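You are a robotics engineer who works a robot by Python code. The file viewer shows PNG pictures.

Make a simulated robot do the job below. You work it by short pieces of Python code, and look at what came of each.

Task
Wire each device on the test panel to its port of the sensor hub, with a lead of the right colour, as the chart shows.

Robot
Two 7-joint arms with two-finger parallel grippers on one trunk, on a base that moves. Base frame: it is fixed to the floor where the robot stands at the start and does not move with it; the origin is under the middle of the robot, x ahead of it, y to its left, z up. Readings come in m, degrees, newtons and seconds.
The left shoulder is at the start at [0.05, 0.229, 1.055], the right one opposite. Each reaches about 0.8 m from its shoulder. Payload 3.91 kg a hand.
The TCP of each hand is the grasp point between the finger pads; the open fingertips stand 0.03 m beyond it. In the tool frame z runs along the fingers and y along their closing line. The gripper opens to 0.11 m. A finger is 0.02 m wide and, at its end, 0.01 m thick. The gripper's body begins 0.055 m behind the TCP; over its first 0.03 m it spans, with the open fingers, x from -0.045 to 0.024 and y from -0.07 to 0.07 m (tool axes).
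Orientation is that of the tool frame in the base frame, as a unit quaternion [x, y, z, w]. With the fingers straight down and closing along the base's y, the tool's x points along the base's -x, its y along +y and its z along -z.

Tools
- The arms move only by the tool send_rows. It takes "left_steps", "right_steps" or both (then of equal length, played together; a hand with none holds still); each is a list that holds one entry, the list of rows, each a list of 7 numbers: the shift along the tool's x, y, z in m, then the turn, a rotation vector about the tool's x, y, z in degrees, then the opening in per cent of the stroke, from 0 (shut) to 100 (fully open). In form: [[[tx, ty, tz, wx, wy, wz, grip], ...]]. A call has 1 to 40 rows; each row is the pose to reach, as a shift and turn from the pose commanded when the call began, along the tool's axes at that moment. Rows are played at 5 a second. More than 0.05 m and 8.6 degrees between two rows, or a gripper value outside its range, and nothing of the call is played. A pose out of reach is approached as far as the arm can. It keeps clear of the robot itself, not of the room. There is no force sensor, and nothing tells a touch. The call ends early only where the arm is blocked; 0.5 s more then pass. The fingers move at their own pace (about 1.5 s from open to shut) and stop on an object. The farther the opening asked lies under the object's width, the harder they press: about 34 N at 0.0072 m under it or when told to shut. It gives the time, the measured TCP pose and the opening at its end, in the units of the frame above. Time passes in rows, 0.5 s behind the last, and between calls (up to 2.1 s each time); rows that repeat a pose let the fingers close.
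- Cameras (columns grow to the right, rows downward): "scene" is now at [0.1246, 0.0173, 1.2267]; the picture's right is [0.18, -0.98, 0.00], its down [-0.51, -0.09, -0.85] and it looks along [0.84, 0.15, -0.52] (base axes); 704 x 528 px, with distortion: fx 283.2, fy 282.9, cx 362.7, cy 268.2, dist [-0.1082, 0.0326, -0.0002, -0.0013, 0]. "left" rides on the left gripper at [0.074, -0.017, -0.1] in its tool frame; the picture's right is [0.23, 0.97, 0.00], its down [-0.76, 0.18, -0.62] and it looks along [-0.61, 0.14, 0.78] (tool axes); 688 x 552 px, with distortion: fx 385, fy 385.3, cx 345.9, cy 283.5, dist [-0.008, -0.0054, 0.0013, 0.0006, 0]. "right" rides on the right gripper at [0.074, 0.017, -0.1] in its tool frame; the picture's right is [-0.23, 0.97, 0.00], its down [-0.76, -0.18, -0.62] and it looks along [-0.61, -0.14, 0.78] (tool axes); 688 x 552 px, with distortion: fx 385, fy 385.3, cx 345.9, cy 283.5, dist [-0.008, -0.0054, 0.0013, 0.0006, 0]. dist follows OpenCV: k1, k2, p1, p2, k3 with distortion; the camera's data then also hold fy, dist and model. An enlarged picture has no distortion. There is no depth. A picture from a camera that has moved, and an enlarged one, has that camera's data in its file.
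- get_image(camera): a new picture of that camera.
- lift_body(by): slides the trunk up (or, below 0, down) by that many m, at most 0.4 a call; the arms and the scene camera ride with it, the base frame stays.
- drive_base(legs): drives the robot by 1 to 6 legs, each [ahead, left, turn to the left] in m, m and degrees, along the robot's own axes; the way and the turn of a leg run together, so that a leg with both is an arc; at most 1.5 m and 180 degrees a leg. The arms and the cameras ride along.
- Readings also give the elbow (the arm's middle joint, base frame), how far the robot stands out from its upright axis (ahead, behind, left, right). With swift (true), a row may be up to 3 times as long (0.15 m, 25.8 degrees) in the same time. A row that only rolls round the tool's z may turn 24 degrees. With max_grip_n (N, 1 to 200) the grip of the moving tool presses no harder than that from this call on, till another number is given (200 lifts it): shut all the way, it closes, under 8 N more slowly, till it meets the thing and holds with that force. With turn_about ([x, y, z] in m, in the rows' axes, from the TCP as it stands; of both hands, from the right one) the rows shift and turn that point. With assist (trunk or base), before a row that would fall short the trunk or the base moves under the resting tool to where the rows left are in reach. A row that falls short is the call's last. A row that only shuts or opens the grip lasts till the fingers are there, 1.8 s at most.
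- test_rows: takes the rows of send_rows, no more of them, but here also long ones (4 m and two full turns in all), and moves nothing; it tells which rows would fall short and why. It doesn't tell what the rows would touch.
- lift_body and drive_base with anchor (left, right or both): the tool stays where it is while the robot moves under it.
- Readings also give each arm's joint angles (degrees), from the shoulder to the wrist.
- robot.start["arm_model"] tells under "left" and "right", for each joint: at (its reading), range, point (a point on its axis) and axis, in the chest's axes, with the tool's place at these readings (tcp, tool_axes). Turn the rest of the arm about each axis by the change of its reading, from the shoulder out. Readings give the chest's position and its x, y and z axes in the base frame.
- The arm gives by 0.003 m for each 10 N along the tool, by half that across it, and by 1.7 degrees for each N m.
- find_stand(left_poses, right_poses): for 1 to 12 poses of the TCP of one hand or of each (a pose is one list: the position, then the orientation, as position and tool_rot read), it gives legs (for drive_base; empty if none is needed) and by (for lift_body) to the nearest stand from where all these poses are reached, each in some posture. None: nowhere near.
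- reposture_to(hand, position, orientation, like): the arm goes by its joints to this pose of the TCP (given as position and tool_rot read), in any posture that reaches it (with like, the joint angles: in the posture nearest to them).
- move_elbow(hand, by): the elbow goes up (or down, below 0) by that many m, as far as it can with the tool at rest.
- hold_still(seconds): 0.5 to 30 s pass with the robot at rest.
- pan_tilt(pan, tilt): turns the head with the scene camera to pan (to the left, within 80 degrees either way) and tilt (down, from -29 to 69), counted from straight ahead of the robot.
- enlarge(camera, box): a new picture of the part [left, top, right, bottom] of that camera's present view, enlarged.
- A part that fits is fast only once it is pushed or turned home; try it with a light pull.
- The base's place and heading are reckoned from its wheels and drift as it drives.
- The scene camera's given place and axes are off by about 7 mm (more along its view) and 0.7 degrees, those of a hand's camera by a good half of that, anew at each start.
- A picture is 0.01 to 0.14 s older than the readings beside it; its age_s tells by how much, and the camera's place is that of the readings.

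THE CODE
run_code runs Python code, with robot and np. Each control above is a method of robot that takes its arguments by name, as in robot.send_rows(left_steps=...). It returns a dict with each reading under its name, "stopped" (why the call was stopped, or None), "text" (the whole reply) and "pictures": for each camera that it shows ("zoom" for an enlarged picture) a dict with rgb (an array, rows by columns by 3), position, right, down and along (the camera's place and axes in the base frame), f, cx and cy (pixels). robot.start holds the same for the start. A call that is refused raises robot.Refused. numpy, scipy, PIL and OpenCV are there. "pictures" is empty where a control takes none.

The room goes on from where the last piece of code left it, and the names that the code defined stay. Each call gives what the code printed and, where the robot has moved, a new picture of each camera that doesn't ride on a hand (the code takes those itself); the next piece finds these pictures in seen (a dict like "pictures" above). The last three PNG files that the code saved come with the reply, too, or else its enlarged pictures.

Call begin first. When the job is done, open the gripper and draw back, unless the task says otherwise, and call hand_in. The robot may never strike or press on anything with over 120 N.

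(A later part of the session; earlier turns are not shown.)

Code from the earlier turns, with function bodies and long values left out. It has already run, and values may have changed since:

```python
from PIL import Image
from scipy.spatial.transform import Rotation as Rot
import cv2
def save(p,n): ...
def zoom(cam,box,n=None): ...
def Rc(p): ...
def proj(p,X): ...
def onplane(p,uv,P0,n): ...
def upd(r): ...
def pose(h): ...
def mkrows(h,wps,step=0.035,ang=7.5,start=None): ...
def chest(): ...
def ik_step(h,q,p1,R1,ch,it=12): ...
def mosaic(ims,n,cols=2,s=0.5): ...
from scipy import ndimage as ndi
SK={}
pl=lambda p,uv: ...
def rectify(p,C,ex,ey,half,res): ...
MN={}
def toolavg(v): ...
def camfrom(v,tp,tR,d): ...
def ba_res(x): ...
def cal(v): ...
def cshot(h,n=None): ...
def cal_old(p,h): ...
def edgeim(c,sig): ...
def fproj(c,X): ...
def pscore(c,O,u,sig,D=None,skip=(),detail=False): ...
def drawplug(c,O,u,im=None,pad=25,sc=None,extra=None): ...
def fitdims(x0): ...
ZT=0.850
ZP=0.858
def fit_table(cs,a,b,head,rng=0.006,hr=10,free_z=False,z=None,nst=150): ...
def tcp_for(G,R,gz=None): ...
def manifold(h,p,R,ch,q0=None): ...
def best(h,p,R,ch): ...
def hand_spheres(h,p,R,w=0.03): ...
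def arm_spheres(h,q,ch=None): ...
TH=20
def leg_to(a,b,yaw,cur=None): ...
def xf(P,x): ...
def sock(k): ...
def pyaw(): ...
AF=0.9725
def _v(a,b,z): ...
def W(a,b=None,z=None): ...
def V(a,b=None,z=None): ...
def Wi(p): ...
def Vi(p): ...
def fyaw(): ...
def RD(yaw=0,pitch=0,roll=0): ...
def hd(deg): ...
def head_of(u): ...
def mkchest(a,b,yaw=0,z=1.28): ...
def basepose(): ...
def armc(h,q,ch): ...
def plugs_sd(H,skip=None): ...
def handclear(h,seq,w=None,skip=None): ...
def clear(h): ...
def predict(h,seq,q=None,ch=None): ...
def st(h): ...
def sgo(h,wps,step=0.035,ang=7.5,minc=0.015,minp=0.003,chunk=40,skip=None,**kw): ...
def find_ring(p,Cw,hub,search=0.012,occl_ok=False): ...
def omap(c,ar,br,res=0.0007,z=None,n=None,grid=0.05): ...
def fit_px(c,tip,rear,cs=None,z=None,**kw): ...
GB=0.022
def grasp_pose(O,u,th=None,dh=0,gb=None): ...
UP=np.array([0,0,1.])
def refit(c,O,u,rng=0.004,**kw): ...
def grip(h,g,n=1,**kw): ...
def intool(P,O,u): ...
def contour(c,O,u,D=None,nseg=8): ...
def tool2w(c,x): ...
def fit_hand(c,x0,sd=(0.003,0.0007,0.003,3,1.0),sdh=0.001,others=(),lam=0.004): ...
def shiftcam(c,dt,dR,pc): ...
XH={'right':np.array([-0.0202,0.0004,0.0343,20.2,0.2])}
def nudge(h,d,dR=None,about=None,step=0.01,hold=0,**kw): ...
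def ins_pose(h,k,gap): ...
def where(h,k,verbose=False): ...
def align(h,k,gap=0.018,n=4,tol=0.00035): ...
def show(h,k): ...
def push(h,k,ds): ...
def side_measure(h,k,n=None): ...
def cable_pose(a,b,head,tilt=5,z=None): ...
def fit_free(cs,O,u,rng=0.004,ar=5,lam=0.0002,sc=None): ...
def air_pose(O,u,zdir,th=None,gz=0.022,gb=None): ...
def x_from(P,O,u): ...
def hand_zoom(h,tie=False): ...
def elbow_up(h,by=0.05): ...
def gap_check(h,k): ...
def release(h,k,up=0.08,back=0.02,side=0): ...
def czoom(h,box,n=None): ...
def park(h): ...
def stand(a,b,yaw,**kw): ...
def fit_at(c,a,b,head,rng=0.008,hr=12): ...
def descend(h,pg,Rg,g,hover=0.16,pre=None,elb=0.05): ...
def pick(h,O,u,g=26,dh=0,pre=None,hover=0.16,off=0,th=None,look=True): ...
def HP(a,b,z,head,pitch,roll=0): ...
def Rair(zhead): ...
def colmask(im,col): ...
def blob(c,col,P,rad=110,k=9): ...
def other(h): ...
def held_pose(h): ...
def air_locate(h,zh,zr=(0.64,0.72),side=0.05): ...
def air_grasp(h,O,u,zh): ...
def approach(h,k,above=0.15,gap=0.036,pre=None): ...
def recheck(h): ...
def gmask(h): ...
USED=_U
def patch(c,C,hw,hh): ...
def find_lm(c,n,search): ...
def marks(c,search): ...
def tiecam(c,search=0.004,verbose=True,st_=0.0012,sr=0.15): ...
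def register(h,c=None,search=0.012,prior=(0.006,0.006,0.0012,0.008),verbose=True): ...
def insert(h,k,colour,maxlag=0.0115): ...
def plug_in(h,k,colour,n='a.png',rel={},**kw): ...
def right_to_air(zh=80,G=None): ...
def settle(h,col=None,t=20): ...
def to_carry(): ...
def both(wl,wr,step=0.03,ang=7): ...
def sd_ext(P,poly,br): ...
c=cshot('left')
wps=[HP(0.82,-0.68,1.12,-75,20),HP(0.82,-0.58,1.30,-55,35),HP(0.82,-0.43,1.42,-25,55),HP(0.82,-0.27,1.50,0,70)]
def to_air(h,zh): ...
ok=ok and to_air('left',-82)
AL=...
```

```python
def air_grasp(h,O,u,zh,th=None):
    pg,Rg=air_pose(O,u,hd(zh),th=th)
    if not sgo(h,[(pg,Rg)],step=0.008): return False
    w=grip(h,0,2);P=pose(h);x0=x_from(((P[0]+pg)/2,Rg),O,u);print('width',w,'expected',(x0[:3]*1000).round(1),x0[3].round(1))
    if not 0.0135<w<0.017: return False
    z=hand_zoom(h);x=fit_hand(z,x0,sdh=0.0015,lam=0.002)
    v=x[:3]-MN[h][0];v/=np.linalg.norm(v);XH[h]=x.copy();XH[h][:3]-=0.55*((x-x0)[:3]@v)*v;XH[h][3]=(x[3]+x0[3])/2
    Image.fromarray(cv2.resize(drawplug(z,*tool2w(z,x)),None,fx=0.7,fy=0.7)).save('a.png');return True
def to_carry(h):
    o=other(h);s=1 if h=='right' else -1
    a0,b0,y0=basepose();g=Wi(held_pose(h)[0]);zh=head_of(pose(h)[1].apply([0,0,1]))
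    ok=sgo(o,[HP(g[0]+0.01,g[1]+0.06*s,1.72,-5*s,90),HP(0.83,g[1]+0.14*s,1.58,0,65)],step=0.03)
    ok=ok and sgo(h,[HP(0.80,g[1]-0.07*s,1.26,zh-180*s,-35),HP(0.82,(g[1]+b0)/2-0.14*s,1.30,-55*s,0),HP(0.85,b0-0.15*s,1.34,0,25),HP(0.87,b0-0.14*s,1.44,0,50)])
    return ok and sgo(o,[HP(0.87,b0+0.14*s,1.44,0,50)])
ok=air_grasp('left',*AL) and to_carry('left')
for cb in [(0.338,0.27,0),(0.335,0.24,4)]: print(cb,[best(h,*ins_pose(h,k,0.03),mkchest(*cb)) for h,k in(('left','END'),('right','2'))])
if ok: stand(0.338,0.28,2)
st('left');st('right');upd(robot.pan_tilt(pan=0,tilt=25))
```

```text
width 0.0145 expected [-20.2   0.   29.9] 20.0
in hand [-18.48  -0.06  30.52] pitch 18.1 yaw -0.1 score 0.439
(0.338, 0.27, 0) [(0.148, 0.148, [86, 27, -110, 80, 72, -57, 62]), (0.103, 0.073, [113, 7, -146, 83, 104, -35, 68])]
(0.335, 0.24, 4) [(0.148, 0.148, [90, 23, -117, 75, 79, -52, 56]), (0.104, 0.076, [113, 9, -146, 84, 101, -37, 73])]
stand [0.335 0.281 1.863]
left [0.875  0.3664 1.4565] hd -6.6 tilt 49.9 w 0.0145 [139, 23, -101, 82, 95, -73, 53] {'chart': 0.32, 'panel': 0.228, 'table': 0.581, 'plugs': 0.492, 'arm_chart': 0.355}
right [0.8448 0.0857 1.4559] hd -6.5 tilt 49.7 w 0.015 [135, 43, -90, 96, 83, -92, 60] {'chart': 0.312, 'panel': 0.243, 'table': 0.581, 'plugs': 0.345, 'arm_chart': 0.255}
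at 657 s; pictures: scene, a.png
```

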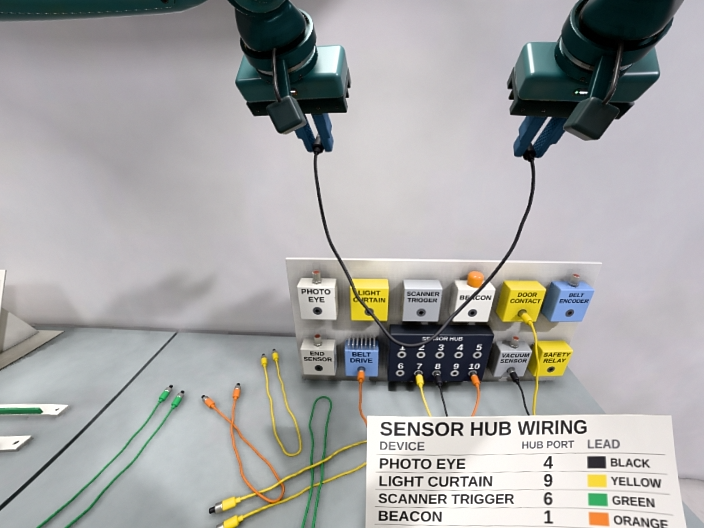

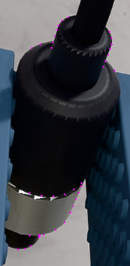

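```python
def lower_both(bl,br,z=1.14,a=0.91):
    ok=both([HP(a,bl,1.40,0,55)],[HP(a,br,1.40,0,55)],step=0.02,ang=5);upd(robot.hold_still(seconds=3))
    ok=ok and both([HP(a,bl,1.23,0,50)],[HP(a,br,1.23,0,50)],step=0.02,ang=5)
    for h in('left','right'):
        x=register(h,search=0.02)
        if x is not None: register(h);break
    if z is None: return ok
    return ok and both([HP(a,bl,z,0,20)],[HP(a,br,z,0,20)],step=0.02,ang=5)
ok=lower_both(0.41,0.16)
ok=ok and plug_in('right','2','black')
upd(robot.pan_tilt(pan=0,tilt=33))
```

```text
register: too few ['CURT0', 'CURT1']
reg 8 [ 2.5 -0.4  0.6] yaw 0.12 rms 13.24
reg 8 [ 0.4 -0.1  0.4] yaw -0.13 rms 0.13
reg 29 [-1.8  0.4  0. ] yaw -0.01 rms 0.16
right [0.9077 0.1686 1.0109] hd 0.0 tilt 20.8 w 0.015 [92, 29, -108, 86, 73, -63, 66] {'chart': 0.052, 'panel': 0.043, 'table': 0.131, 'plugs': 0.052, 'arm_chart': 0.071}
in hand [-19.02   0.63  34.68] pitch 20.9 yaw 0.1 score 0.306
   change [-0.2  0.2  0.4] [0.  0.2]
tie 1 4 5 6 9 n6 n9 n10 VAC0 DRIVE1 [-1.3  -0.14  0.31] rms 0.04
  face [-36.53   0.28   1.19] tip [-24.93   0.28   1.15] axis deg [ 0.04 -0.18]
  face [-17.41   0.86  -0.72] tip [-5.81  0.88 -0.78] axis deg [ 0.09 -0.31]
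  face [-18.44  -0.89   0.64] tip [-6.84 -0.87  0.59] axis deg [ 0.06 -0.25]
-14.0:(-14.1 -1.3 1.1) -14.0:(-13.8 -0.4 0.2) -10.5:(-10.6 0.2 0.4) -7.5:(-8.6 0.1 0.4) -5.0:(-7.1 0.1 0.5) -2.5:(-6.3 0.1 0.5) -0.0:(-5.1 0.2 0.5) 2.5:(-1.3 0.2 0.5) 5.0:(-0.8 0.2 0.5) 7.5:(-0.8 0.2 0.5) -0.8:(-0.8 0.2 0.4) -3.8:(-0.9 0.2 0.4) -0.8:(-0.9 0.2 0.4)
seated -0.82 holds
gap at 2 0.00 mm score 0.29
at 684 s; pictures: scene, a.png
```

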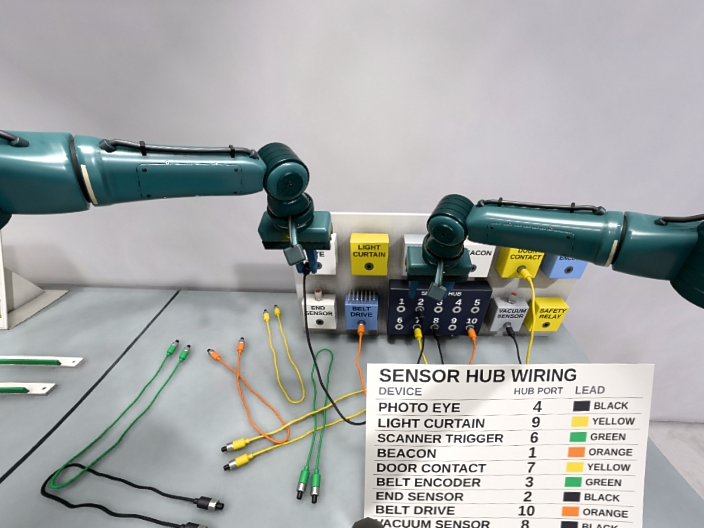

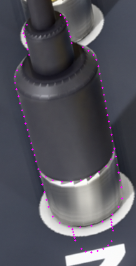

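```python
_marks=marks
def marks(c,search):
    ks,P,U=_marks(c,search)
    if len(ks)>=3:
        D=np.array([Wi(onplane(c,u,W(AF,0,0),V(1,0,0)))-p for u,p in zip(U,P)]);keep=np.linalg.norm(D-np.median(D,0),axis=1)<(0.004 if search>0.005 else 0.002)
        ks=[k for k,m in zip(ks,keep) if m];P,U=P[keep],U[keep]
    return ks,P,U
p,R=pose('right');sgo('right',[(p+V(-0.03,0,0.12),R)]);park('right')
ok=plug_in('left','END','black')
```

```text
reg 7 [ 1.3  1.5 -1.5] yaw 0.07 rms 0.12
left [0.9098 0.4148 0.9573] hd -0.1 tilt 19.1 w 0.0145 [95, 19, -124, 77, 83, -50, 63] {'chart': 0.133, 'panel': 0.039, 'table': 0.077, 'plugs': 0.078, 'arm_chart': 0.145}
in hand [-18.49   0.03  30.7 ] pitch 18.5 yaw 0.1 score 0.363
   change [ 0.2  0.1 -0.1] [-0.6  0.2]
tie: no marks
  face [-34.09   2.14  -0.76] tip [-22.49   2.13  -0.75] axis deg [-0.06  0.06]
tie: no marks
  face [-19.76  -1.     1.09] tip [-8.16 -1.01  1.09] axis deg [-0.05  0.03]
tie: no marks
  face [-17.89   0.07  -0.67] tip [-6.29  0.06 -0.64] axis deg [-0.04  0.14]
tie: no marks
tie: no marks
tie: no marks
tie: no marks
-14.0:(-14.1 -1.3 -1.1) -14.0:(-13.9 0.3 1.1) -14.0:(-12.5 1.1 -0.2) -14.0:(-14.1 0.2 0.4) -10.5:(-8.7 -0.1 0.0) -7.5:(-7.6 0.1 0.0) -5.0:(-5.8 -0.1 -0.2) -2.5:(-5.3 -0.0 -0.1) -0.0:(-4.4 -0.1 -0.2) 2.5:(-0.5 -0.2 -0.3) 5.0:(0.5 -0.2 -0.2) 7.5:(0.8 -0.3 -0.2) 0.8:(0.4 -0.1 -0.3) -2.2:(0.5 -0.1 -0.2) 0.8:(0.1 0.1 -0.1)
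seated 0.37 holds
gap at END 0.25 mm score 0.33
at 704 s; pictures: scene, a.png
```

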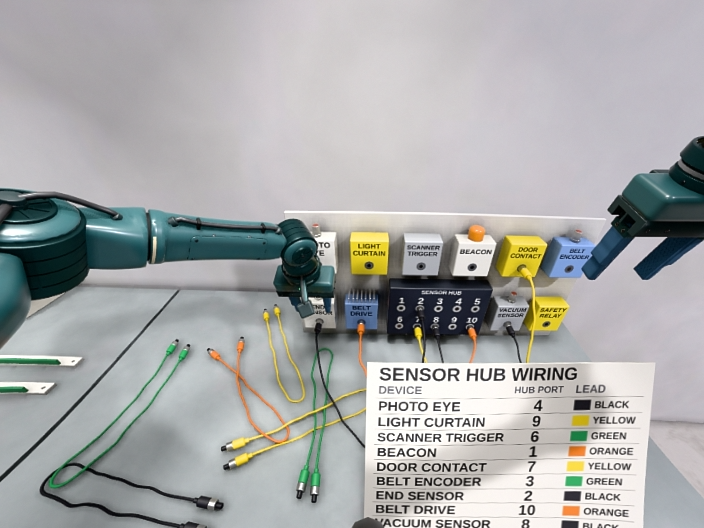

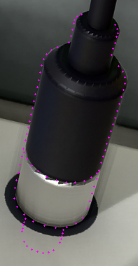

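```python
def part_ring(c,k):
    C=SK[k];cp=Wi(c['position']);Xc=(W(C)-c['position'])@Rc(c)
    if Xc[2]<0.03 or np.hypot(Xc[0],Xc[1])>1.1*Xc[2] or Xc[2]>0.3: return None
    u=proj(c,W(C))
    if not(20<u[0]<668 and 15<u[1]<400): return None
    th=np.linspace(0,2*np.pi,90,endpoint=False);D=np.c_[0*th,np.cos(th),np.sin(th)];P=C+D*0.0104
    S=P[:,None]+(cp-P)[:,None]*np.linspace(0,0.3,30)[None,:,None]
    m=~((np.linalg.norm(S[...,1:]-C[1:],axis=2)<0.0095)&(S[...,0]>AF-0.036)).any(1)
    D=D[m]
    if len(D)<25: return None
    g=cv2.GaussianBlur(c['rgb'].astype(np.float32).max(2),(0,0),0.5);gy=np.arange(-0.003,0.00301,0.00015);O=np.array([[0,a,b] for a in gy for b in gy])
    def samp(r):
        uv=fproj(c,W((C+O[:,None]+D[None]*r).reshape(-1,3)));return np.log(10+ndi.map_coordinates(g,[uv[:,1],uv[:,0]],order=1)).reshape(len(O),-1)
    d=(samp(0.0098)-samp(0.0110))*(1 if k.isdigit() else -1);s=np.clip(d,-0.3,1.0).mean(1);i=int(np.argmax(s))
    if (d[i]>0.15).mean()<0.85 or np.abs(O[i]).max()>0.0028: return None
    w=np.exp((s-s[i])/0.01);return proj(c,W(C+(O*w[:,None]).sum(0)/w.sum()))
c=cshot('left');c=shiftcam(c,*tiecam(c))
for k in USED:
    u=part_ring(c,k)
    if u is not None: print(k,((Wi(onplane(c,u,W(AF,0,0),V(1,0,0)))-SK[k])*1000).round(2))
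ROLL={}
def ins_pose(h,k,gap):
    x=XH[h];R=RD(0,x[3])
    u=R.apply([-np.cos(np.radians(x[3])),np.sin(np.radians(x[4])),np.sin(np.radians(x[3]))]);R=Rot.from_rotvec(V(1,0,0)*np.radians(ROLL.get(k,0)))*Rot.from_euler('z',-head_of(u),degrees=True)*R
    return W(SK[k]-[gap,0,0])-R.apply(x[:3]),R
def xnom(th,gz=0.026): t=np.radians(th);return np.array([-0.022*np.cos(t),0,gz+0.022*np.sin(t),th,0])
for th in(20,25,30):
    for ro in(-10,-15,-20,-25,-30):
        XH['left']=xnom(th);ROLL['6']=ro;print(th,ro,handclear('left',[(*ins_pose('left','6',g),27) for g in(0,0.02,0.036)])['plugs'],end=' | ')
    print()
p,R=pose('left');sgo('left',[(p+V(-0.03,0.02,0.10),R),HP(0.72,0.42,1.08,0,-10)+(60,)]);c=cshot('left');omap(c,(0.55,0.9),(0.25,0.62),0.0006,n='a.png');
```

```text
tie DRIVE0 DRIVE1 END0 END1 [0.29 0.07 0.93] rms 0.02
DRIVE [-0.   -0.31 -0.76]
END [ 0.    0.09 -0.69]
20 -10 0.006 | 20 -15 0.011 | 20 -20 0.014 | 20 -25 0.015 | 20 -30 0.016 | 
25 -10 0.004 | 25 -15 0.01 | 25 -20 0.013 | 25 -25 0.014 | 25 -30 0.015 | 
30 -10 0.004 | 30 -15 0.01 | 30 -20 0.013 | 30 -25 0.014 | 30 -30 0.015 |
at 707 s; pictures: scene, a.png
```

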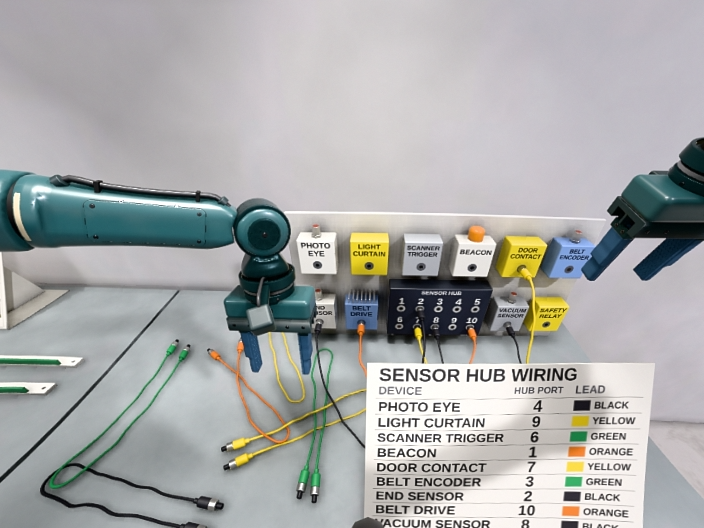

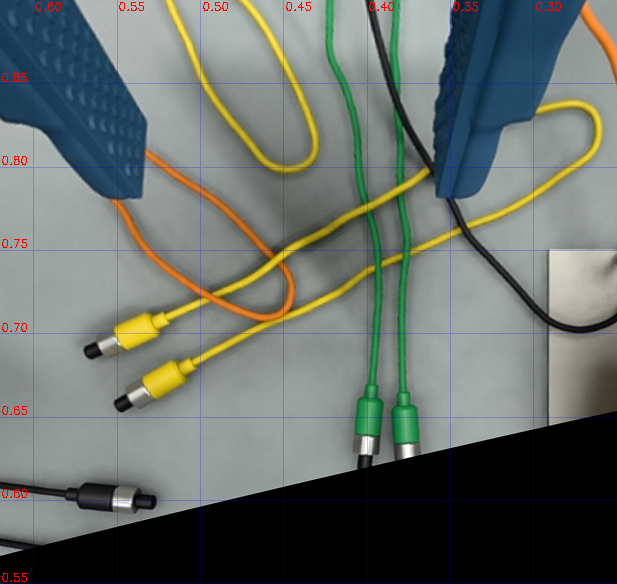

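```python
ROLL={'6':-20}
_marks2=marks
def marks(c,search):
    ks,P,U=_marks2(c,search)
    if len(ks)<3 and search<0.005:
        ex=[(k,part_ring(c,k)) for k in USED];ex=[e for e in ex if e[1] is not None]
        if ex: ks=list(ks)+['p'+k for k,_ in ex];P=np.array(list(P)+[SK[k] for k,_ in ex]);U=np.array(list(U)+[u for _,u in ex])
    return ks,P,U
sgo('left',[HP(0.74,0.46,1.22,0,0)])
stand(0.25,0.42,0)
sgo('left',[HP(0.85,0.42,1.15,-15,20)]);register('left',search=0.02);register('left')
sgo('left',[HP(0.70,0.44,1.10,0,0),HP(0.64,0.41,1.0,0,0)+(60,)]);c=cshot('left');st('left')
A_=fit_at(c,0.639,0.399,177,0.005);B_=fit_at(c,0.634,0.377,182,0.005)
mosaic([drawplug(c,*A_),drawplug(c,*B_)],'a.png',2,0.7)
```

```text
stand [ 0.247  0.419 -0.29 ]
reg 19 [-0.6 -2.4  0.3] yaw -0.13 rms 0.07
reg 19 [ 0.  -0.   0.3] yaw -0.00 rms 0.07
left [0.6412 0.4076 1.0214] hd 0.5 tilt 0.3 w 0.0657 [104, 8, -116, 100, 101, -65, 86] {'chart': 0.056, 'panel': 0.284, 'table': 0.141, 'plugs': 0.28, 'arm_chart': 0.117}
plug face [0.6279 0.4014 0.858 ] head 174.9 score 0.245
plug face [0.6234 0.3761 0.858 ] head -175.9 score 0.272
at 717 s; pictures: scene, a.png
```

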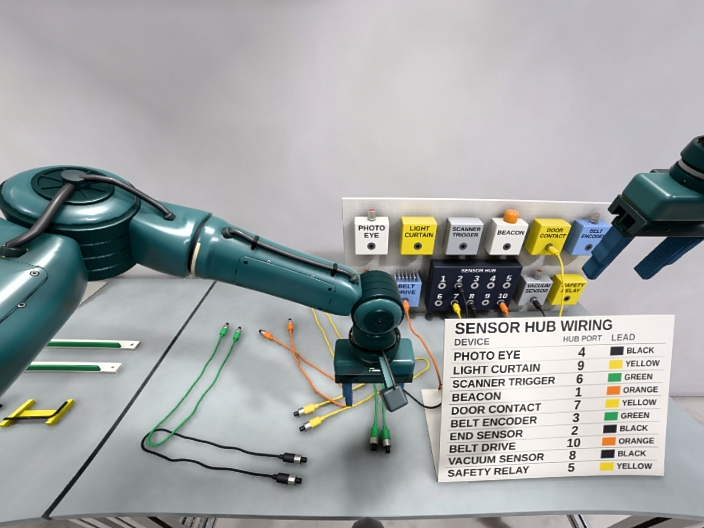

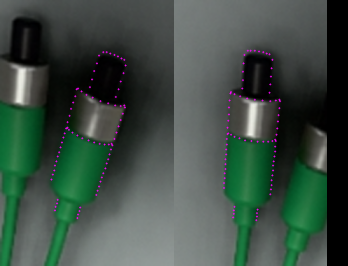

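```python
def pin_drag(h,O,u,to,off=0,g=12):
    hd0=head_of(u)+180;R=RD(hd0,10);pg=tcp_for(np.r_[(O+u*0.0145)[:2],ZT+0.0028],R,0.03)+hd(hd0+90)*off
    if not(sgo(h,[(pg+UP*0.07,R,g),(pg+UP*0.022,R)],step=0.025) and sgo(h,[(pg,R)],step=0.006)): return False
    w=grip(h,0,2);print('pin',w)
    if not 0.006<w<0.01: return False
    ok=sgo(h,[cable_pose(*to,10,z=0.856),cable_pose(*to,10,z=0.853)],step=0.01);grip(h,16);p,R=pose(h)
    return sgo(h,[(p+UP*0.04,R),(p+UP*0.14+V(0.03,0,0),RD(0,0),60)])
ok=pin_drag('left',*A_,(0.585,0.455,-22),off=0.001);c=cshot('left');omap(c,(0.52,0.80),(0.28,0.62),0.0006,n='a.png');
```

```text
pin 0.0074
at 725 s; pictures: scene, a.png
```

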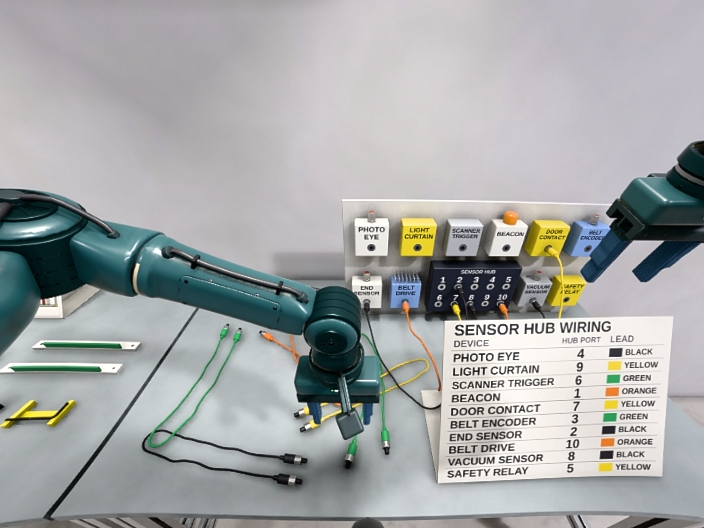

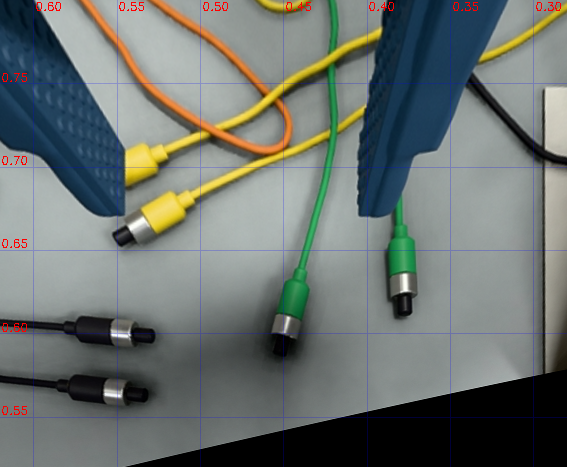

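```python
A_=fit_at(c,0.612,0.447,167)
ok=pick('left',*A_,pre=[HP(0.62,0.45,1.03,-70,0)+(26,),HP(0.62,0.45,1.03,-140,10)]);st('left')
if ok:
    ok=sgo('left',[HP(0.56,0.47,0.93,165,20)],step=0.012)
    r=upd(robot.drive_base(legs=[[-0.14,0.03,0]]));r=upd(robot.drive_base(legs=[[-0.14,0.03,0]]));print(r['stopped'],basepose());st('left')
    upd(robot.pan_tilt(pan=0,tilt=35));zoom('scene',[220,220,480,480],'b.png')
```

```text
plug face [0.5974 0.4501 0.858 ] head 165.3 score 0.269
refit [0.5977 0.4511 0.858 ] head 164.9 score 0.287 moved [0.3 0.9 0. ]
width 0.0147 off target [-1.7  0.9 -0.3]
in hand [-18.76  -0.06  32.75] pitch 19.7 yaw -0.0 score 0.378
expected [-19.9   0.   33.1]
left [0.6264 0.4439 0.9244] hd 165.0 tilt 20.1 w 0.0147 [79, 12, -107, 84, 98, -81, -124] {'chart': 0.08, 'panel': 0.207, 'table': 0.044, 'plugs': 0.172, 'arm_chart': 0.097}
None (-0.03552380528278363, 0.48094308909210004, 0.24307128724595373)
left [0.289  0.5273 0.9531] hd 165.2 tilt 20.0 w 0.0147 [82, 19, -107, 102, 97, -80, -114] {'chart': 0.29, 'panel': 0.546, 'table': 0.073, 'plugs': 0.516, 'arm_chart': 0.343}
at 745 s; pictures: scene, a.png, b.png
```

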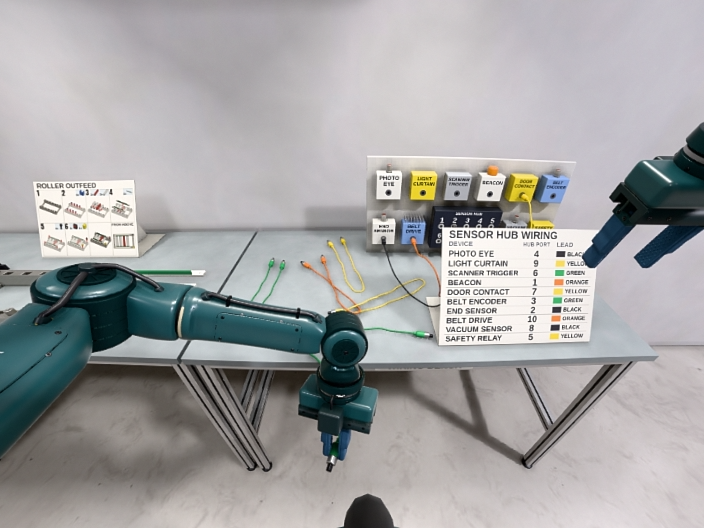

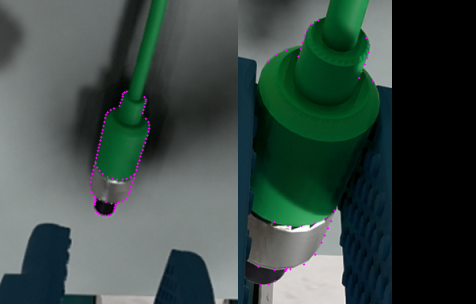

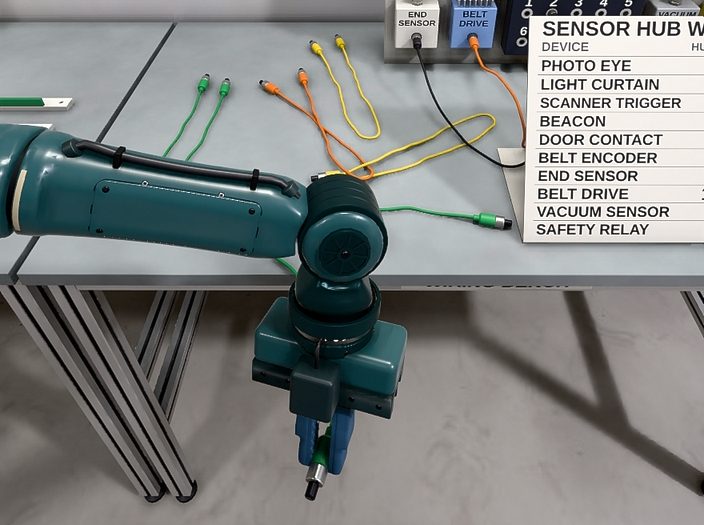

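```python
wps=[HP(0.38,0.53,1.10,-150,10),HP(0.44,0.53,1.2,-70,10),HP(0.47,0.53,1.28,0,30)]
ok=sgo('left',wps,step=0.025)
if ok:
    r=upd(robot.drive_base(legs=[leg_to(0.15,0.48,0)]));print(r['stopped'],basepose())
    ok=sgo('left',[HP(0.64,0.46,1.46,0,60)],step=0.025) and sgo('left',[HP(0.63,0.50,1.68,0,90),HP(0.62,0.58,1.875,-8,108)],step=0.018);st('left')
    upd(robot.pan_tilt(pan=8,tilt=25))
ok=ok and to_air('right',85)
if ok: settle('right');AL=air_locate('right',85)
```

```text
None (0.15569601810869158, 0.48291264288243974, -0.15692871275404574)
left [0.5971 0.5836 1.8677] hd -8.1 tilt 108.1 w 0.0147 [156, 10, -82, 40, 69, -55, 34] {'chart': 0.687, 'panel': 0.701, 'table': 0.883, 'plugs': 0.904, 'arm_chart': 0.593}
motion px 0
free [0.6238 0.5835 1.2189] [ 0.048   0.0545 -0.9974] score 0.312
hang [   2.7    2.8 -621.5]
free [0.6238 0.584  1.2187] [ 0.0467  0.0616 -0.997 ] score 0.314
at 792 s; pictures: scene, a.png
```

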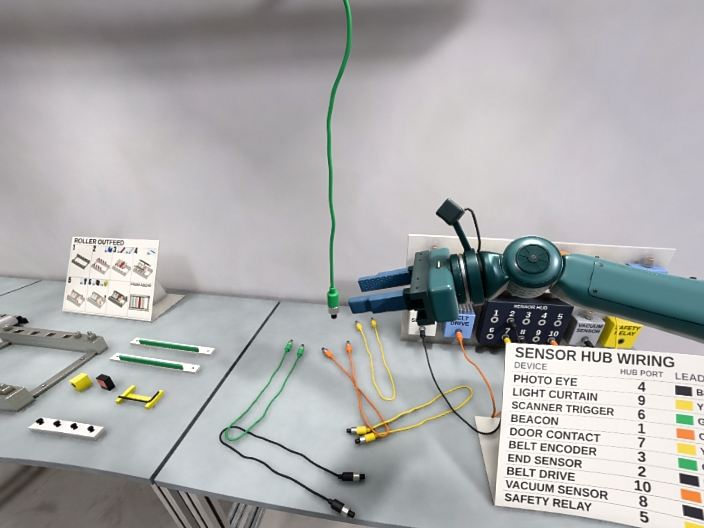

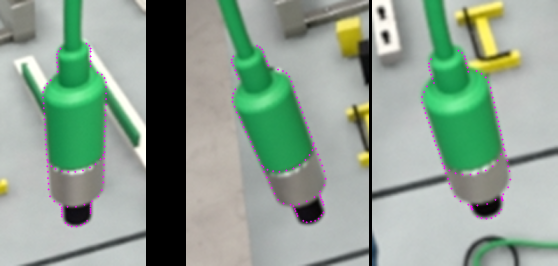

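```python
def to_carry(h):
    o=other(h);s=1 if h=='right' else -1
    a0,b0,y0=basepose();da=min(a0-0.335,0);g=Wi(held_pose(h)[0]);zh=head_of(pose(h)[1].apply([0,0,1]))
    ok=sgo(o,[HP(g[0]+0.01,g[1]+0.06*s,1.72,-5*s,90),HP(0.83+da,g[1]+0.14*s,1.58,0,65)],step=0.03)
    ok=ok and sgo(h,[HP(0.80+da,g[1]-0.07*s,1.26,zh-180*s,-35),HP(0.82+da,(g[1]+b0)/2-0.14*s,1.30,-55*s,0),HP(0.85+da,b0-0.15*s,1.34,0,25),HP(0.87+da,b0-0.14*s,1.44,0,50)])
    return ok and sgo(o,[HP(0.87+da,b0+0.14*s,1.44,0,50)])
ok=air_grasp('right',*AL) and to_carry('right')
if ok:
    r=upd(robot.drive_base(legs=[leg_to(0.29,0.18,0)]));stand(0.338,0.18,0)
    ok=lower_both(0.27,0.06,z=None);upd(robot.pan_tilt(pan=0,tilt=33))
    print(best('left',*ins_pose('left','6',0.03),chest()))
    ok=ok and both([HP(0.91,0.25,1.14,0,20)],[HP(0.90,0.05,1.18,0,20)],step=0.02,ang=5)
    ok=ok and approach('left','6');save(cshot('left'),'b.png')
```

```text
width 0.0147 expected [-20.3   0.   29.9] 20.0
in hand [-19.36   0.46  31.43] pitch 17.6 yaw -0.2 score 0.376
stand [ 0.331  0.176 -0.057]
reg 4 [ 2.  -3.1  0.3] yaw -0.09 rms 0.03
reg 5 [ 0.2 -0.1  0.5] yaw 0.00 rms 0.07
(0.066, 0.062, [101, 8, -143, 75, 117, -19, 56])
reg 22 [-0.8 -0.2 -0.3] yaw 0.14 rms 0.14
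left [0.909  0.2233 0.9477] hd 0.0 tilt 27.6 w 0.0147 [82, 22, -107, 77, 78, -42, 65] {'chart': 0.048, 'panel': 0.04, 'table': 0.065, 'plugs': 0.024, 'arm_chart': 0.059}
at 825 s; pictures: scene, a.png, b.png
```

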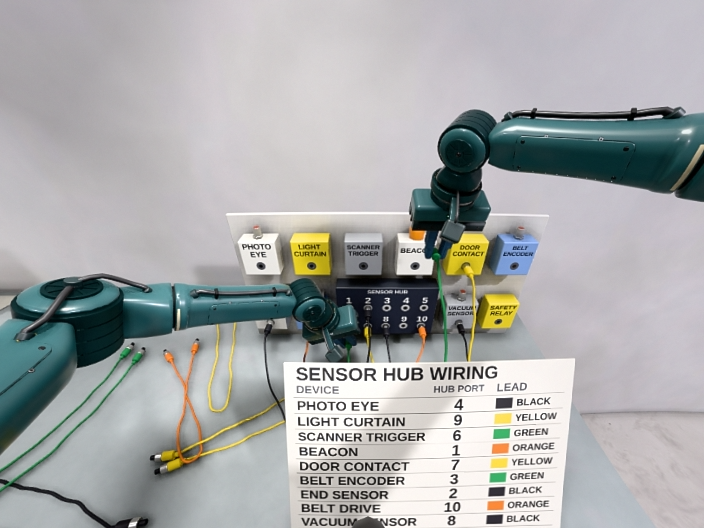

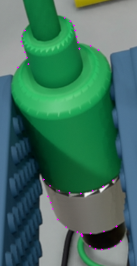

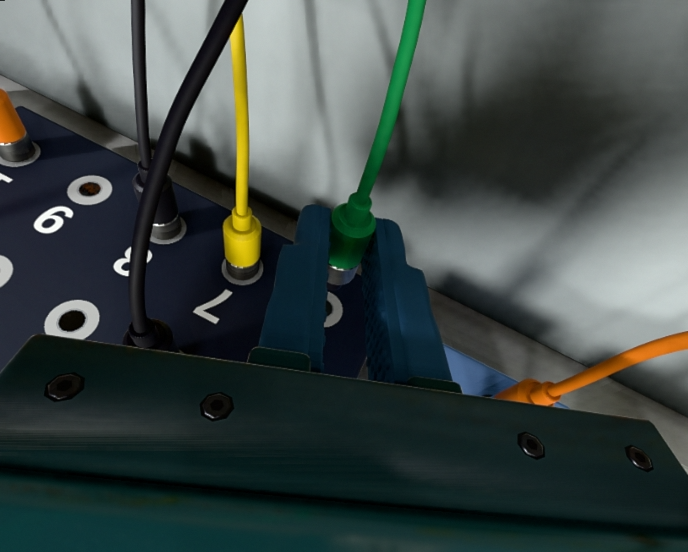

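```python
x,im=recheck('left')
ok=insert('left','6','green')
if ok:
    grip('left',27);p,R=pose('left')
    ok=sgo('left',[(p+V(-0.008,0.009,0.024),R),(p+V(-0.025,0.03,0.075),R,45)],step=0.015,skip='6');im1=gap_check('left','6')
    p,R=pose('left');sgo('left',[(p+V(-0.02,0.04,0.12),RD(0,20))]);park('left')
    ok=plug_in('right','SCAN','green',rel=dict(up=0.07,back=0.03));Image.fromarray(cv2.resize(im1,None,fx=0.7,fy=0.7)).save('b.png')
```

```text
in hand [-18.67  -0.06  32.64] pitch 19.3 yaw -0.0 score 0.353
   change [ 0.1  0.  -0.1] [-0.3 -0. ]
tie 3 9 n7 n9 [-0.73 -1.06  1.23] rms 0.05
  face [-35.59   0.29   0.14] tip [-23.99   0.29   0.13] axis deg [-0.03 -0.07]
  face [-16.89   0.4   -0.07] tip [-5.29  0.39 -0.1 ] axis deg [-0.03 -0.16]
  face [-18.03   0.02  -0.13] tip [-6.43  0.01 -0.15] axis deg [-0.09 -0.08]
-14.0:(-15.0 0.5 0.5) -10.5:(-10.9 0.9 -0.0) -7.5:(-9.3 0.2 0.1) -5.0:(-7.5 0.2 0.2) -2.5:(-5.9 0.3 0.2) -0.0:(-5.0 0.1 0.2) 2.5:(-1.3 0.2 0.1) 5.0:(-0.4 0.3 0.1) 7.5:(-0.3 0.2 0.1) -0.3:(-0.3 0.2 0.1) -3.3:(-0.2 0.2 0.1) -0.3:(-0.2 0.2 0.1)
seated -0.26 holds
gap at 6 -0.25 mm score 0.30
reg 29 [0.2 1.  0.3] yaw -0.18 rms 0.24
right [0.9098 0.1797 1.1287] hd 0.1 tilt 18.6 w 0.0148 [107, 6, -110, 70, 95, -71, 64] {'chart': 0.094, 'panel': 0.043, 'table': 0.248, 'plugs': 0.107, 'arm_chart': 0.162}
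in hand [-19.31   0.48  31.31] pitch 19.1 yaw -0.3 score 0.312
   change [-0.2 -0.   0.2] [ 0.3 -0.1]
tie 1 3 4 5 9 BEACON CURT n1 n3 n4 n5 n6 n8 n9 n10 h1 h2 VAC0 VAC1 DRIVE0 DRIVE1 [-0.87 -0.51 -0.13] rms 0.07
  face [-35.65   0.28   0.28] tip [-24.05   0.26   0.23] axis deg [-0.12 -0.23]
  face [-18.15   0.88   0.09] tip [-6.55  0.85  0.02] axis deg [-0.12 -0.35]
  face [-18.19   0.43   0.64] tip [-6.59  0.41  0.6 ] axis deg [-0.11 -0.23]
-14.0:(-13.3 -0.1 -0.1) -10.5:(-11.6 0.2 0.5) -7.5:(-9.7 0.3 0.5) -5.0:(-7.8 0.3 0.6) -2.5:(-7.0 0.3 0.6) -0.0:(-6.2 0.3 0.7) 2.5:(-2.3 0.3 0.7) 5.0:(-1.5 0.3 0.7) 7.5:(-1.4 0.3 0.8) -1.4:(-1.5 0.3 0.7) -4.4:(-1.6 0.3 0.6) -1.4:(-1.7 0.3 0.6)
seated -1.54 holds
gap at SCAN 1.00 mm score 0.32
at 856 s; pictures: scene, a.png, b.png
```

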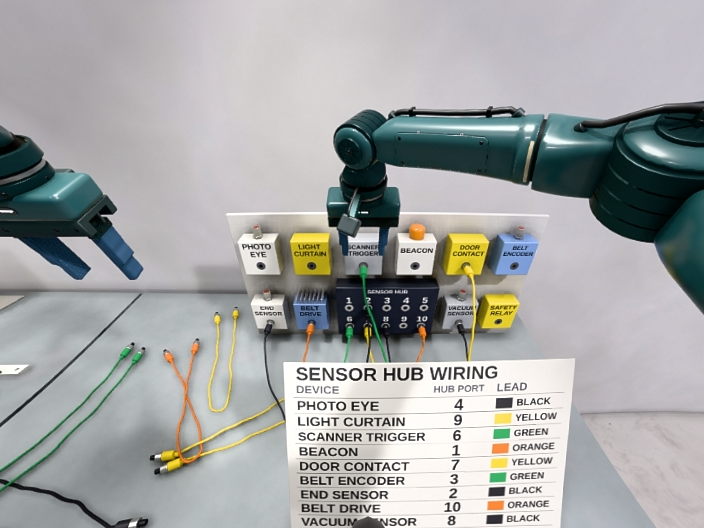

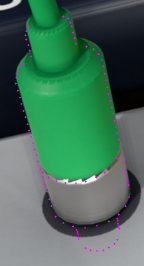

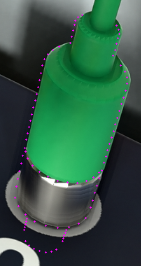

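```python
p,R=pose('right');sgo('right',[(p+V(-0.03,0,0.08),R)]);park('right')
def grasp_pose(O,u,th=None,dh=0,gb=None):
    th=TH if th is None else th;R=RD(head_of(u)+dh,th);G=O-u*(GB if gb is None else gb);G=np.r_[G[:2],ZP]
    gz=0.03-(0.0072-0.01*np.sin(np.radians(th)))/np.cos(np.radians(th))
    return tcp_for(G,R,gz),R
stand(0.315,0.37,-14)
sgo('left',[HP(0.86,0.45,1.17,-15,20)+(80,)]);register('left',search=0.02);register('left')
sgo('left',[HP(0.95,0.62,1.10,10,10),HP(1.0,0.60,1.02,15,20)]);st('left');c=cshot('left');omap(c,(0.88,1.18),(0.42,0.78),0.0007,n='b.png')
A_=fit_at(c,1.078,0.598,20);pg,Rg=grasp_pose(*A_,th=30);print(best('left',pg,Rg,chest()),handclear('left',[(pg,Rg,26)]))
upd(robot.pan_tilt(pan=18,tilt=33))
```

```text
stand [  0.322   0.37  -14.03 ]
reg 15 [-0.2  0.3  1.5] yaw 0.24 rms 0.07
reg 15 [-0.   0.   1.6] yaw -0.00 rms 0.06
left [0.9925 0.5979 1.0415] hd 14.9 tilt 20.1 w 0.0878 [98, 49, -112, 75, 82, -64, 59] {'chart': 0.288, 'panel': 0.059, 'table': 0.161, 'plugs': 0.152, 'arm_chart': 0.335}
plug face [1.08   0.6092 0.858 ] head 30.9 score 0.125
(0.278, 0.276, [67, 28, -88, 38, 53, -55, 71]) {'chart': 0.278, 'panel': 0.021, 'table': 0.003, 'plugs': 0.067}
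at 870 s; pictures: scene, b.png
```

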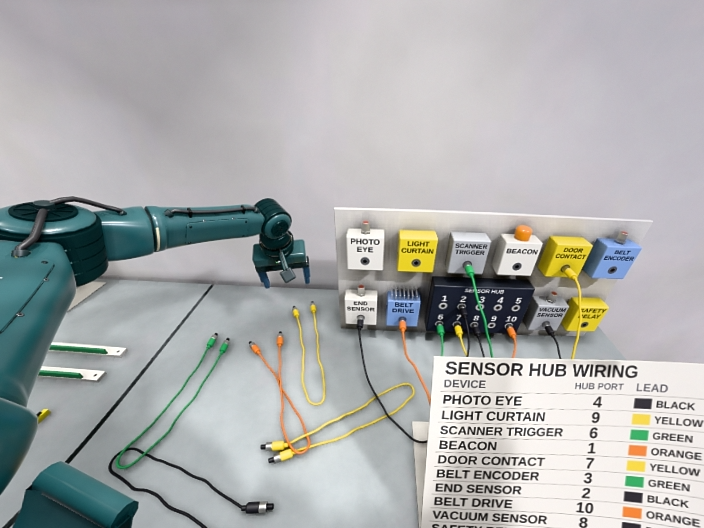

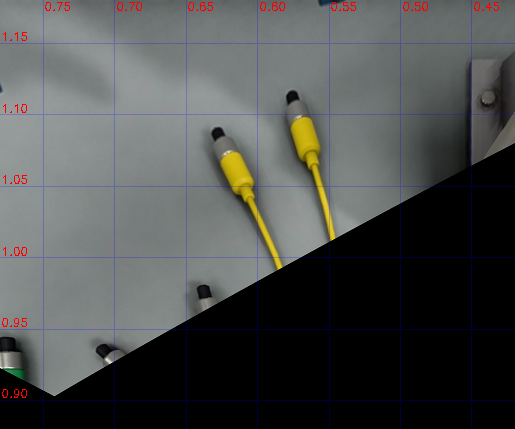

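```python
def refit(c,O,u,rng=0.004,**kw):
    m=Wi(O-u*0.012);O2,u2,s=fit_table([c],m[0],m[1],head_of(u),rng=rng,**kw);print('refit',Wi(O2),'head %.1f'%head_of(u2),'score %.3f'%s,'moved',(Vi(O2-O)*1000).round(1))
    if s<0.2: raise RuntimeError('poor fit')
    return O2,u2
A_=fit_at(c,1.071,0.619,27)
ok=pick('left',*A_,th=30,g=28,hover=0.12);st('left')
```

```text
plug face [1.0782 0.6237 0.858 ] head 25.9 score 0.317
refit [1.0791 0.6241 0.858 ] head 25.9 score 0.326 moved [1.  0.4 0. ]
width 0.0148 off target [ 1.3 -0.8 -1. ]
in hand [-17.81  -0.18  37.36] pitch 29.9 yaw -0.4 score 0.284
expected [-19.    0.   37.8]
left [1.0472 0.6093 0.9229] hd 25.9 tilt 29.8 w 0.0148 [82, 35, -115, 51, 72, -49, 73] {'chart': 0.306, 'panel': 0.046, 'table': 0.044, 'plugs': 0.102, 'arm_chart': 0.309}
at 877 s; pictures: scene, a.png
```

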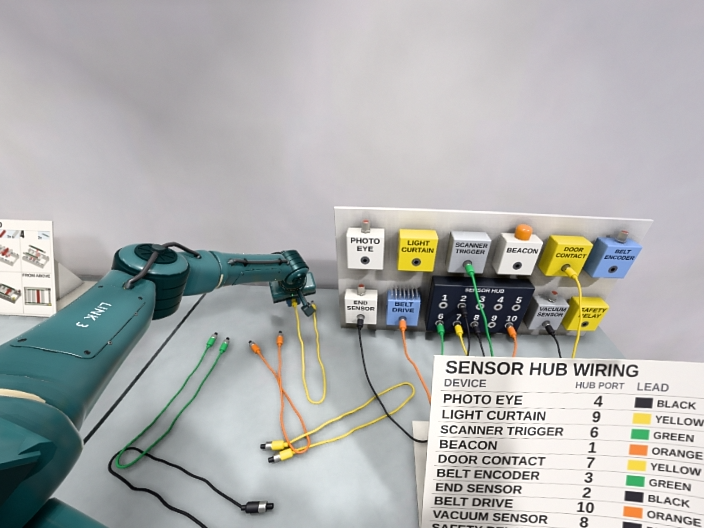

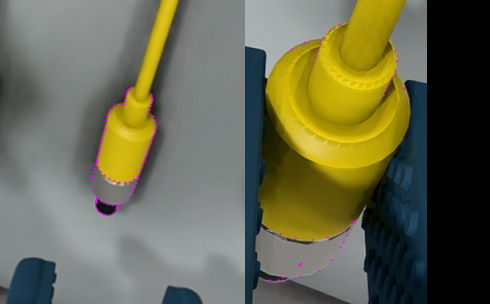

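```python
ok=sgo('left',[HP(1.02,0.64,1.1,15,30),HP(0.97,0.66,1.44,5,65)],step=0.025) and sgo('left',[HP(0.90,0.66,1.58,0,85),HP(0.83,0.60,1.72,-5,100),HP(0.80,0.47,1.875,-15,112)],step=0.016);st('left')
upd(robot.pan_tilt(pan=18,tilt=22))
ok=ok and to_air('right',80)
if ok: settle('right');AL=air_locate('right',80)
```

```text
left [0.7741 0.4736 1.8656] hd -14.6 tilt 112.3 w 0.0148 [155, 25, -79, 56, 58, -59, 36] {'chart': 0.619, 'panel': 0.576, 'table': 0.876, 'plugs': 0.714, 'arm_chart': 0.363}
motion px 0
free [0.7936 0.4673 1.222 ] [ 0.0537  0.0093 -0.9985] score 0.299
hang [  -0.7   -1.7 -619.5]
free [0.7936 0.4668 1.222 ] [ 0.0524 -0.0043 -0.9986] score 0.292
at 921 s; pictures: scene, a.png
```

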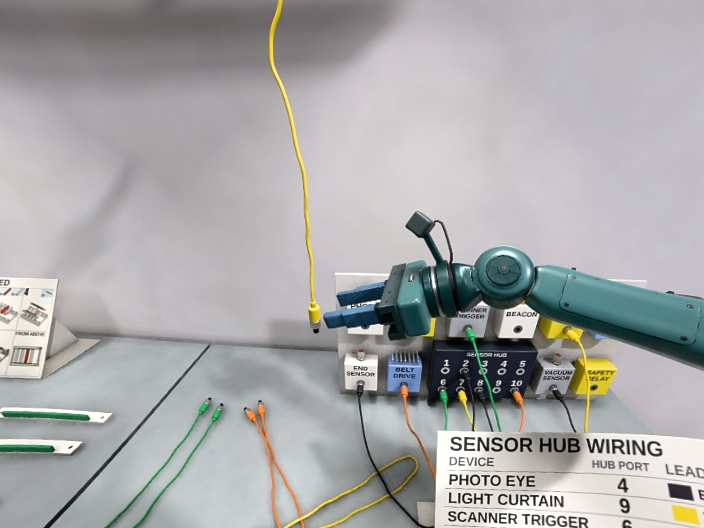

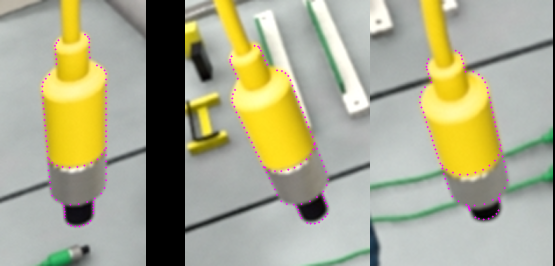

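```python
ok=air_grasp('right',*AL) and to_carry('right')
if ok:
    stand(0.338,0.18,3);upd(robot.pan_tilt(pan=-3,tilt=33))
    ok=lower_both(0.30,0.06,z=None,a=0.90);upd(robot.hold_still(seconds=1));zoom('scene',[220,200,540,420],'b.png')
```

```text
width 0.0144 expected [-21.7   0.   30. ] 20.0
in hand [-22.67   0.26  29.61] pitch 19.1 yaw -0.1 score 0.358
stand [0.34  0.182 3.032]
reg 5 [-0.5 -3.2  0.7] yaw -0.28 rms 0.07
reg 5 [-0.1 -0.1  0.8] yaw -0.01 rms 0.07
at 948 s; pictures: scene, a.png, b.png
```

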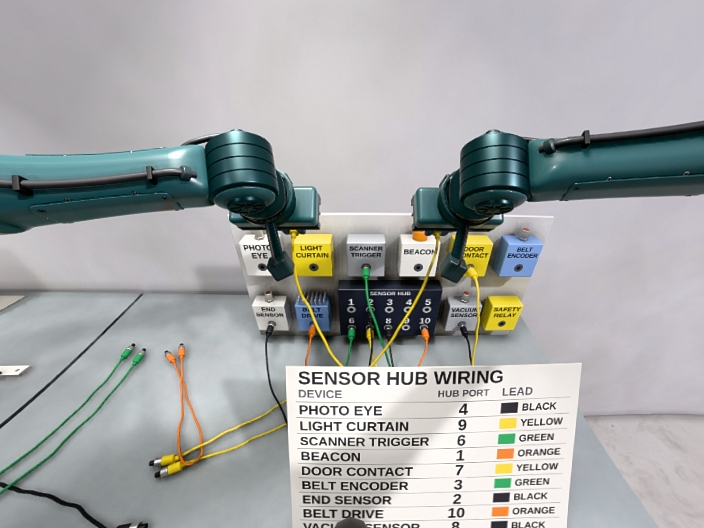

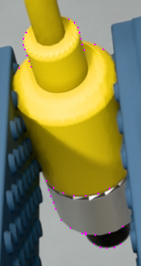

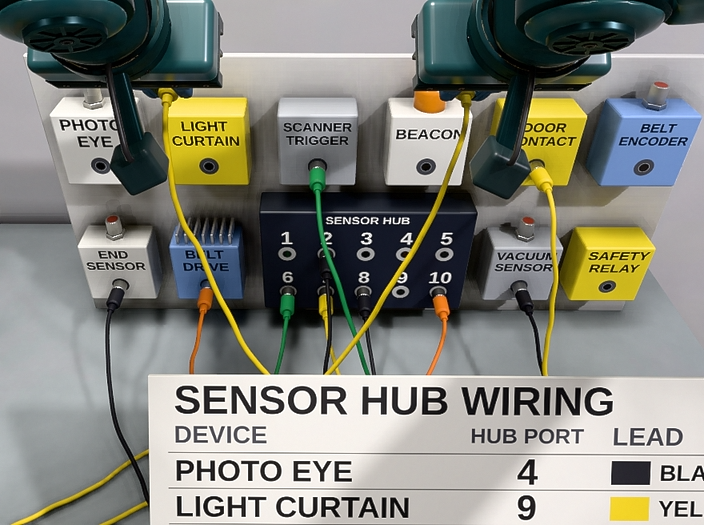

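```python
ok=both([HP(0.91,0.31,1.14,0,30)],[HP(0.90,0.075,1.14,0,20)],step=0.02,ang=5)
ok=ok and approach('right','9');c=cshot('right','b.png');tiecam(c);x,im=recheck('right')
```

```text
reg 17 [ 1.  -0.  -0.2] yaw -0.02 rms 0.08
right [0.904  0.0769 0.9451] hd -0.0 tilt 19.6 w 0.0145 [94, 23, -125, 85, 76, -50, 75] {'chart': 0.042, 'panel': 0.045, 'table': 0.065, 'plugs': 0.021, 'arm_chart': 0.05}
tie p8 p7 p6 [0.41 0.37 0.14] rms 0.08
in hand [-22.66   0.39  29.56] pitch 19.6 yaw -0.0 score 0.294
   change [-0.1  0.1  0.1] [0. 0.]
at 954 s; pictures: scene, b.png
```

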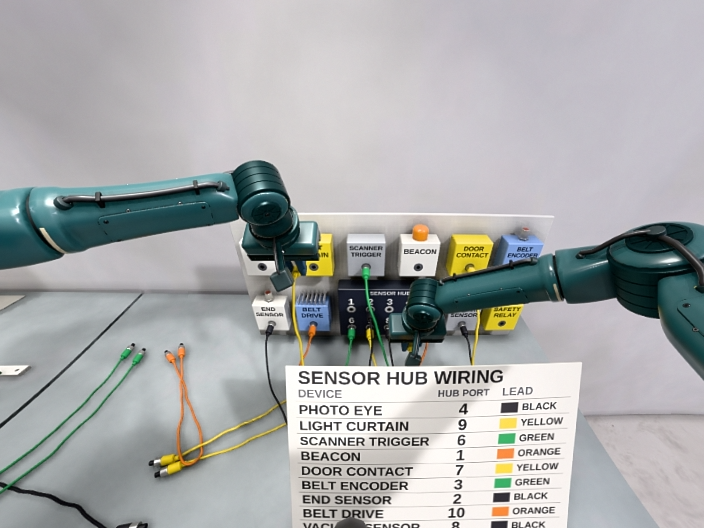

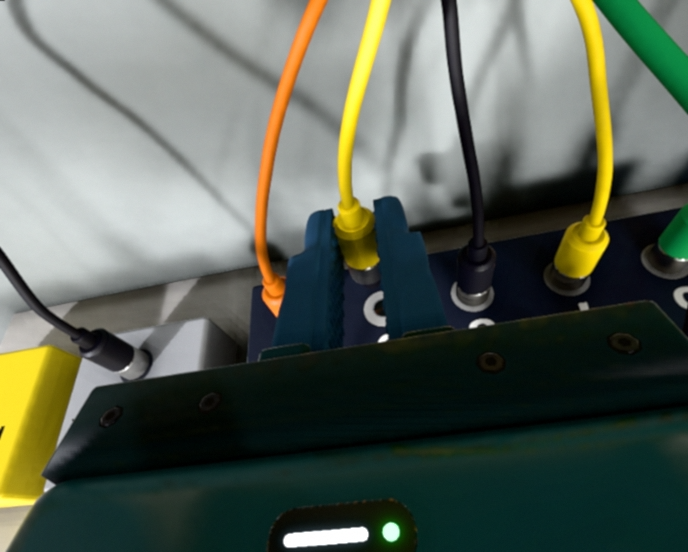

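```python
ok=insert('right','9','yellow')
if ok:
    im1=release('right','9');Image.fromarray(cv2.resize(im1,None,fx=0.7,fy=0.7)).save('b.png')
    p,R=pose('right');sgo('right',[(p+V(-0.03,0,0.15),R)]);park('right')
    ok=plug_in('left','CURT','yellow',rel=dict(up=0.07,back=0.03))
```

```text
tie p8 p7 p6 [0.4  0.36 0.14] rms 0.10
  face [-37.06  -1.77  -0.54] tip [-25.46  -1.77  -0.53] axis deg [-0.03  0.06]
  face [-18.     0.04   0.3 ] tip [-6.4  -0.06  0.28] axis deg [-0.48 -0.1 ]
-14.0:(-13.8 1.1 1.0) -14.0:(-13.8 0.2 0.8) -14.0:(-13.9 0.1 -0.3) -10.5:(-10.1 -0.4 -0.1) -7.5:(-8.6 -0.0 0.1) -5.0:(-7.3 -0.0 0.1) -2.5:(-6.1 -0.0 0.2) -0.0:(-5.1 0.0 0.2) 2.5:(-4.6 0.0 0.2) 5.0:(-0.0 0.0 0.1) 7.5:(0.2 0.0 0.1) 0.2:(0.2 0.0 0.0) -2.8:(0.2 0.0 0.0) 0.2:(0.2 -0.0 0.0)
seated 0.18 holds
gap at 9 -0.25 mm score 0.40
reg 13 [-0.4 -0.4  0.4] yaw 0.05 rms 0.17
left [0.9012 0.2939 1.1277] hd 0.4 tilt 29.8 w 0.0148 [100, 26, -100, 94, 70, -72, 69] {'chart': 0.062, 'panel': 0.048, 'table': 0.248, 'plugs': 0.088, 'arm_chart': 0.15}
in hand [-17.78   0.03  37.37] pitch 29.9 yaw -0.0 score 0.294
   change [0.  0.2 0. ] [0.1 0.4]
tie 1 3 EYE n1 n2 n3 n6 n7 h0 DRIVE1 END0 END1 EYE0 [ 0.42 -0.55 -0.09] rms 0.08
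  face [-36.44   2.37  -1.02] tip [-24.84   2.38  -1.03] axis deg [ 0.05 -0.03]
  face [-18.55  -0.31   0.75] tip [-6.95 -0.3   0.72] axis deg [ 0.02 -0.16]
  face [-17.57  -0.03   0.18] tip [-5.97 -0.02  0.16] axis deg [ 0.04 -0.1 ]
-14.0:(-13.7 0.5 -0.2) -10.5:(-10.6 0.2 0.2) -7.5:(-8.9 0.2 0.3) -5.0:(-7.9 0.2 0.3) -2.5:(-6.4 0.1 0.3) -0.0:(-5.2 0.1 0.4) 2.5:(-2.0 0.1 0.3) 5.0:(-0.4 0.2 0.3) 7.5:(-0.4 0.1 0.3) -0.4:(-0.4 0.1 0.2) -3.4:(-0.4 0.2 0.2) -0.4:(-0.4 0.2 0.2)
seated -0.39 holds
gap at CURT 0.25 mm score 0.33
at 984 s; pictures: scene, b.png, a.png
```

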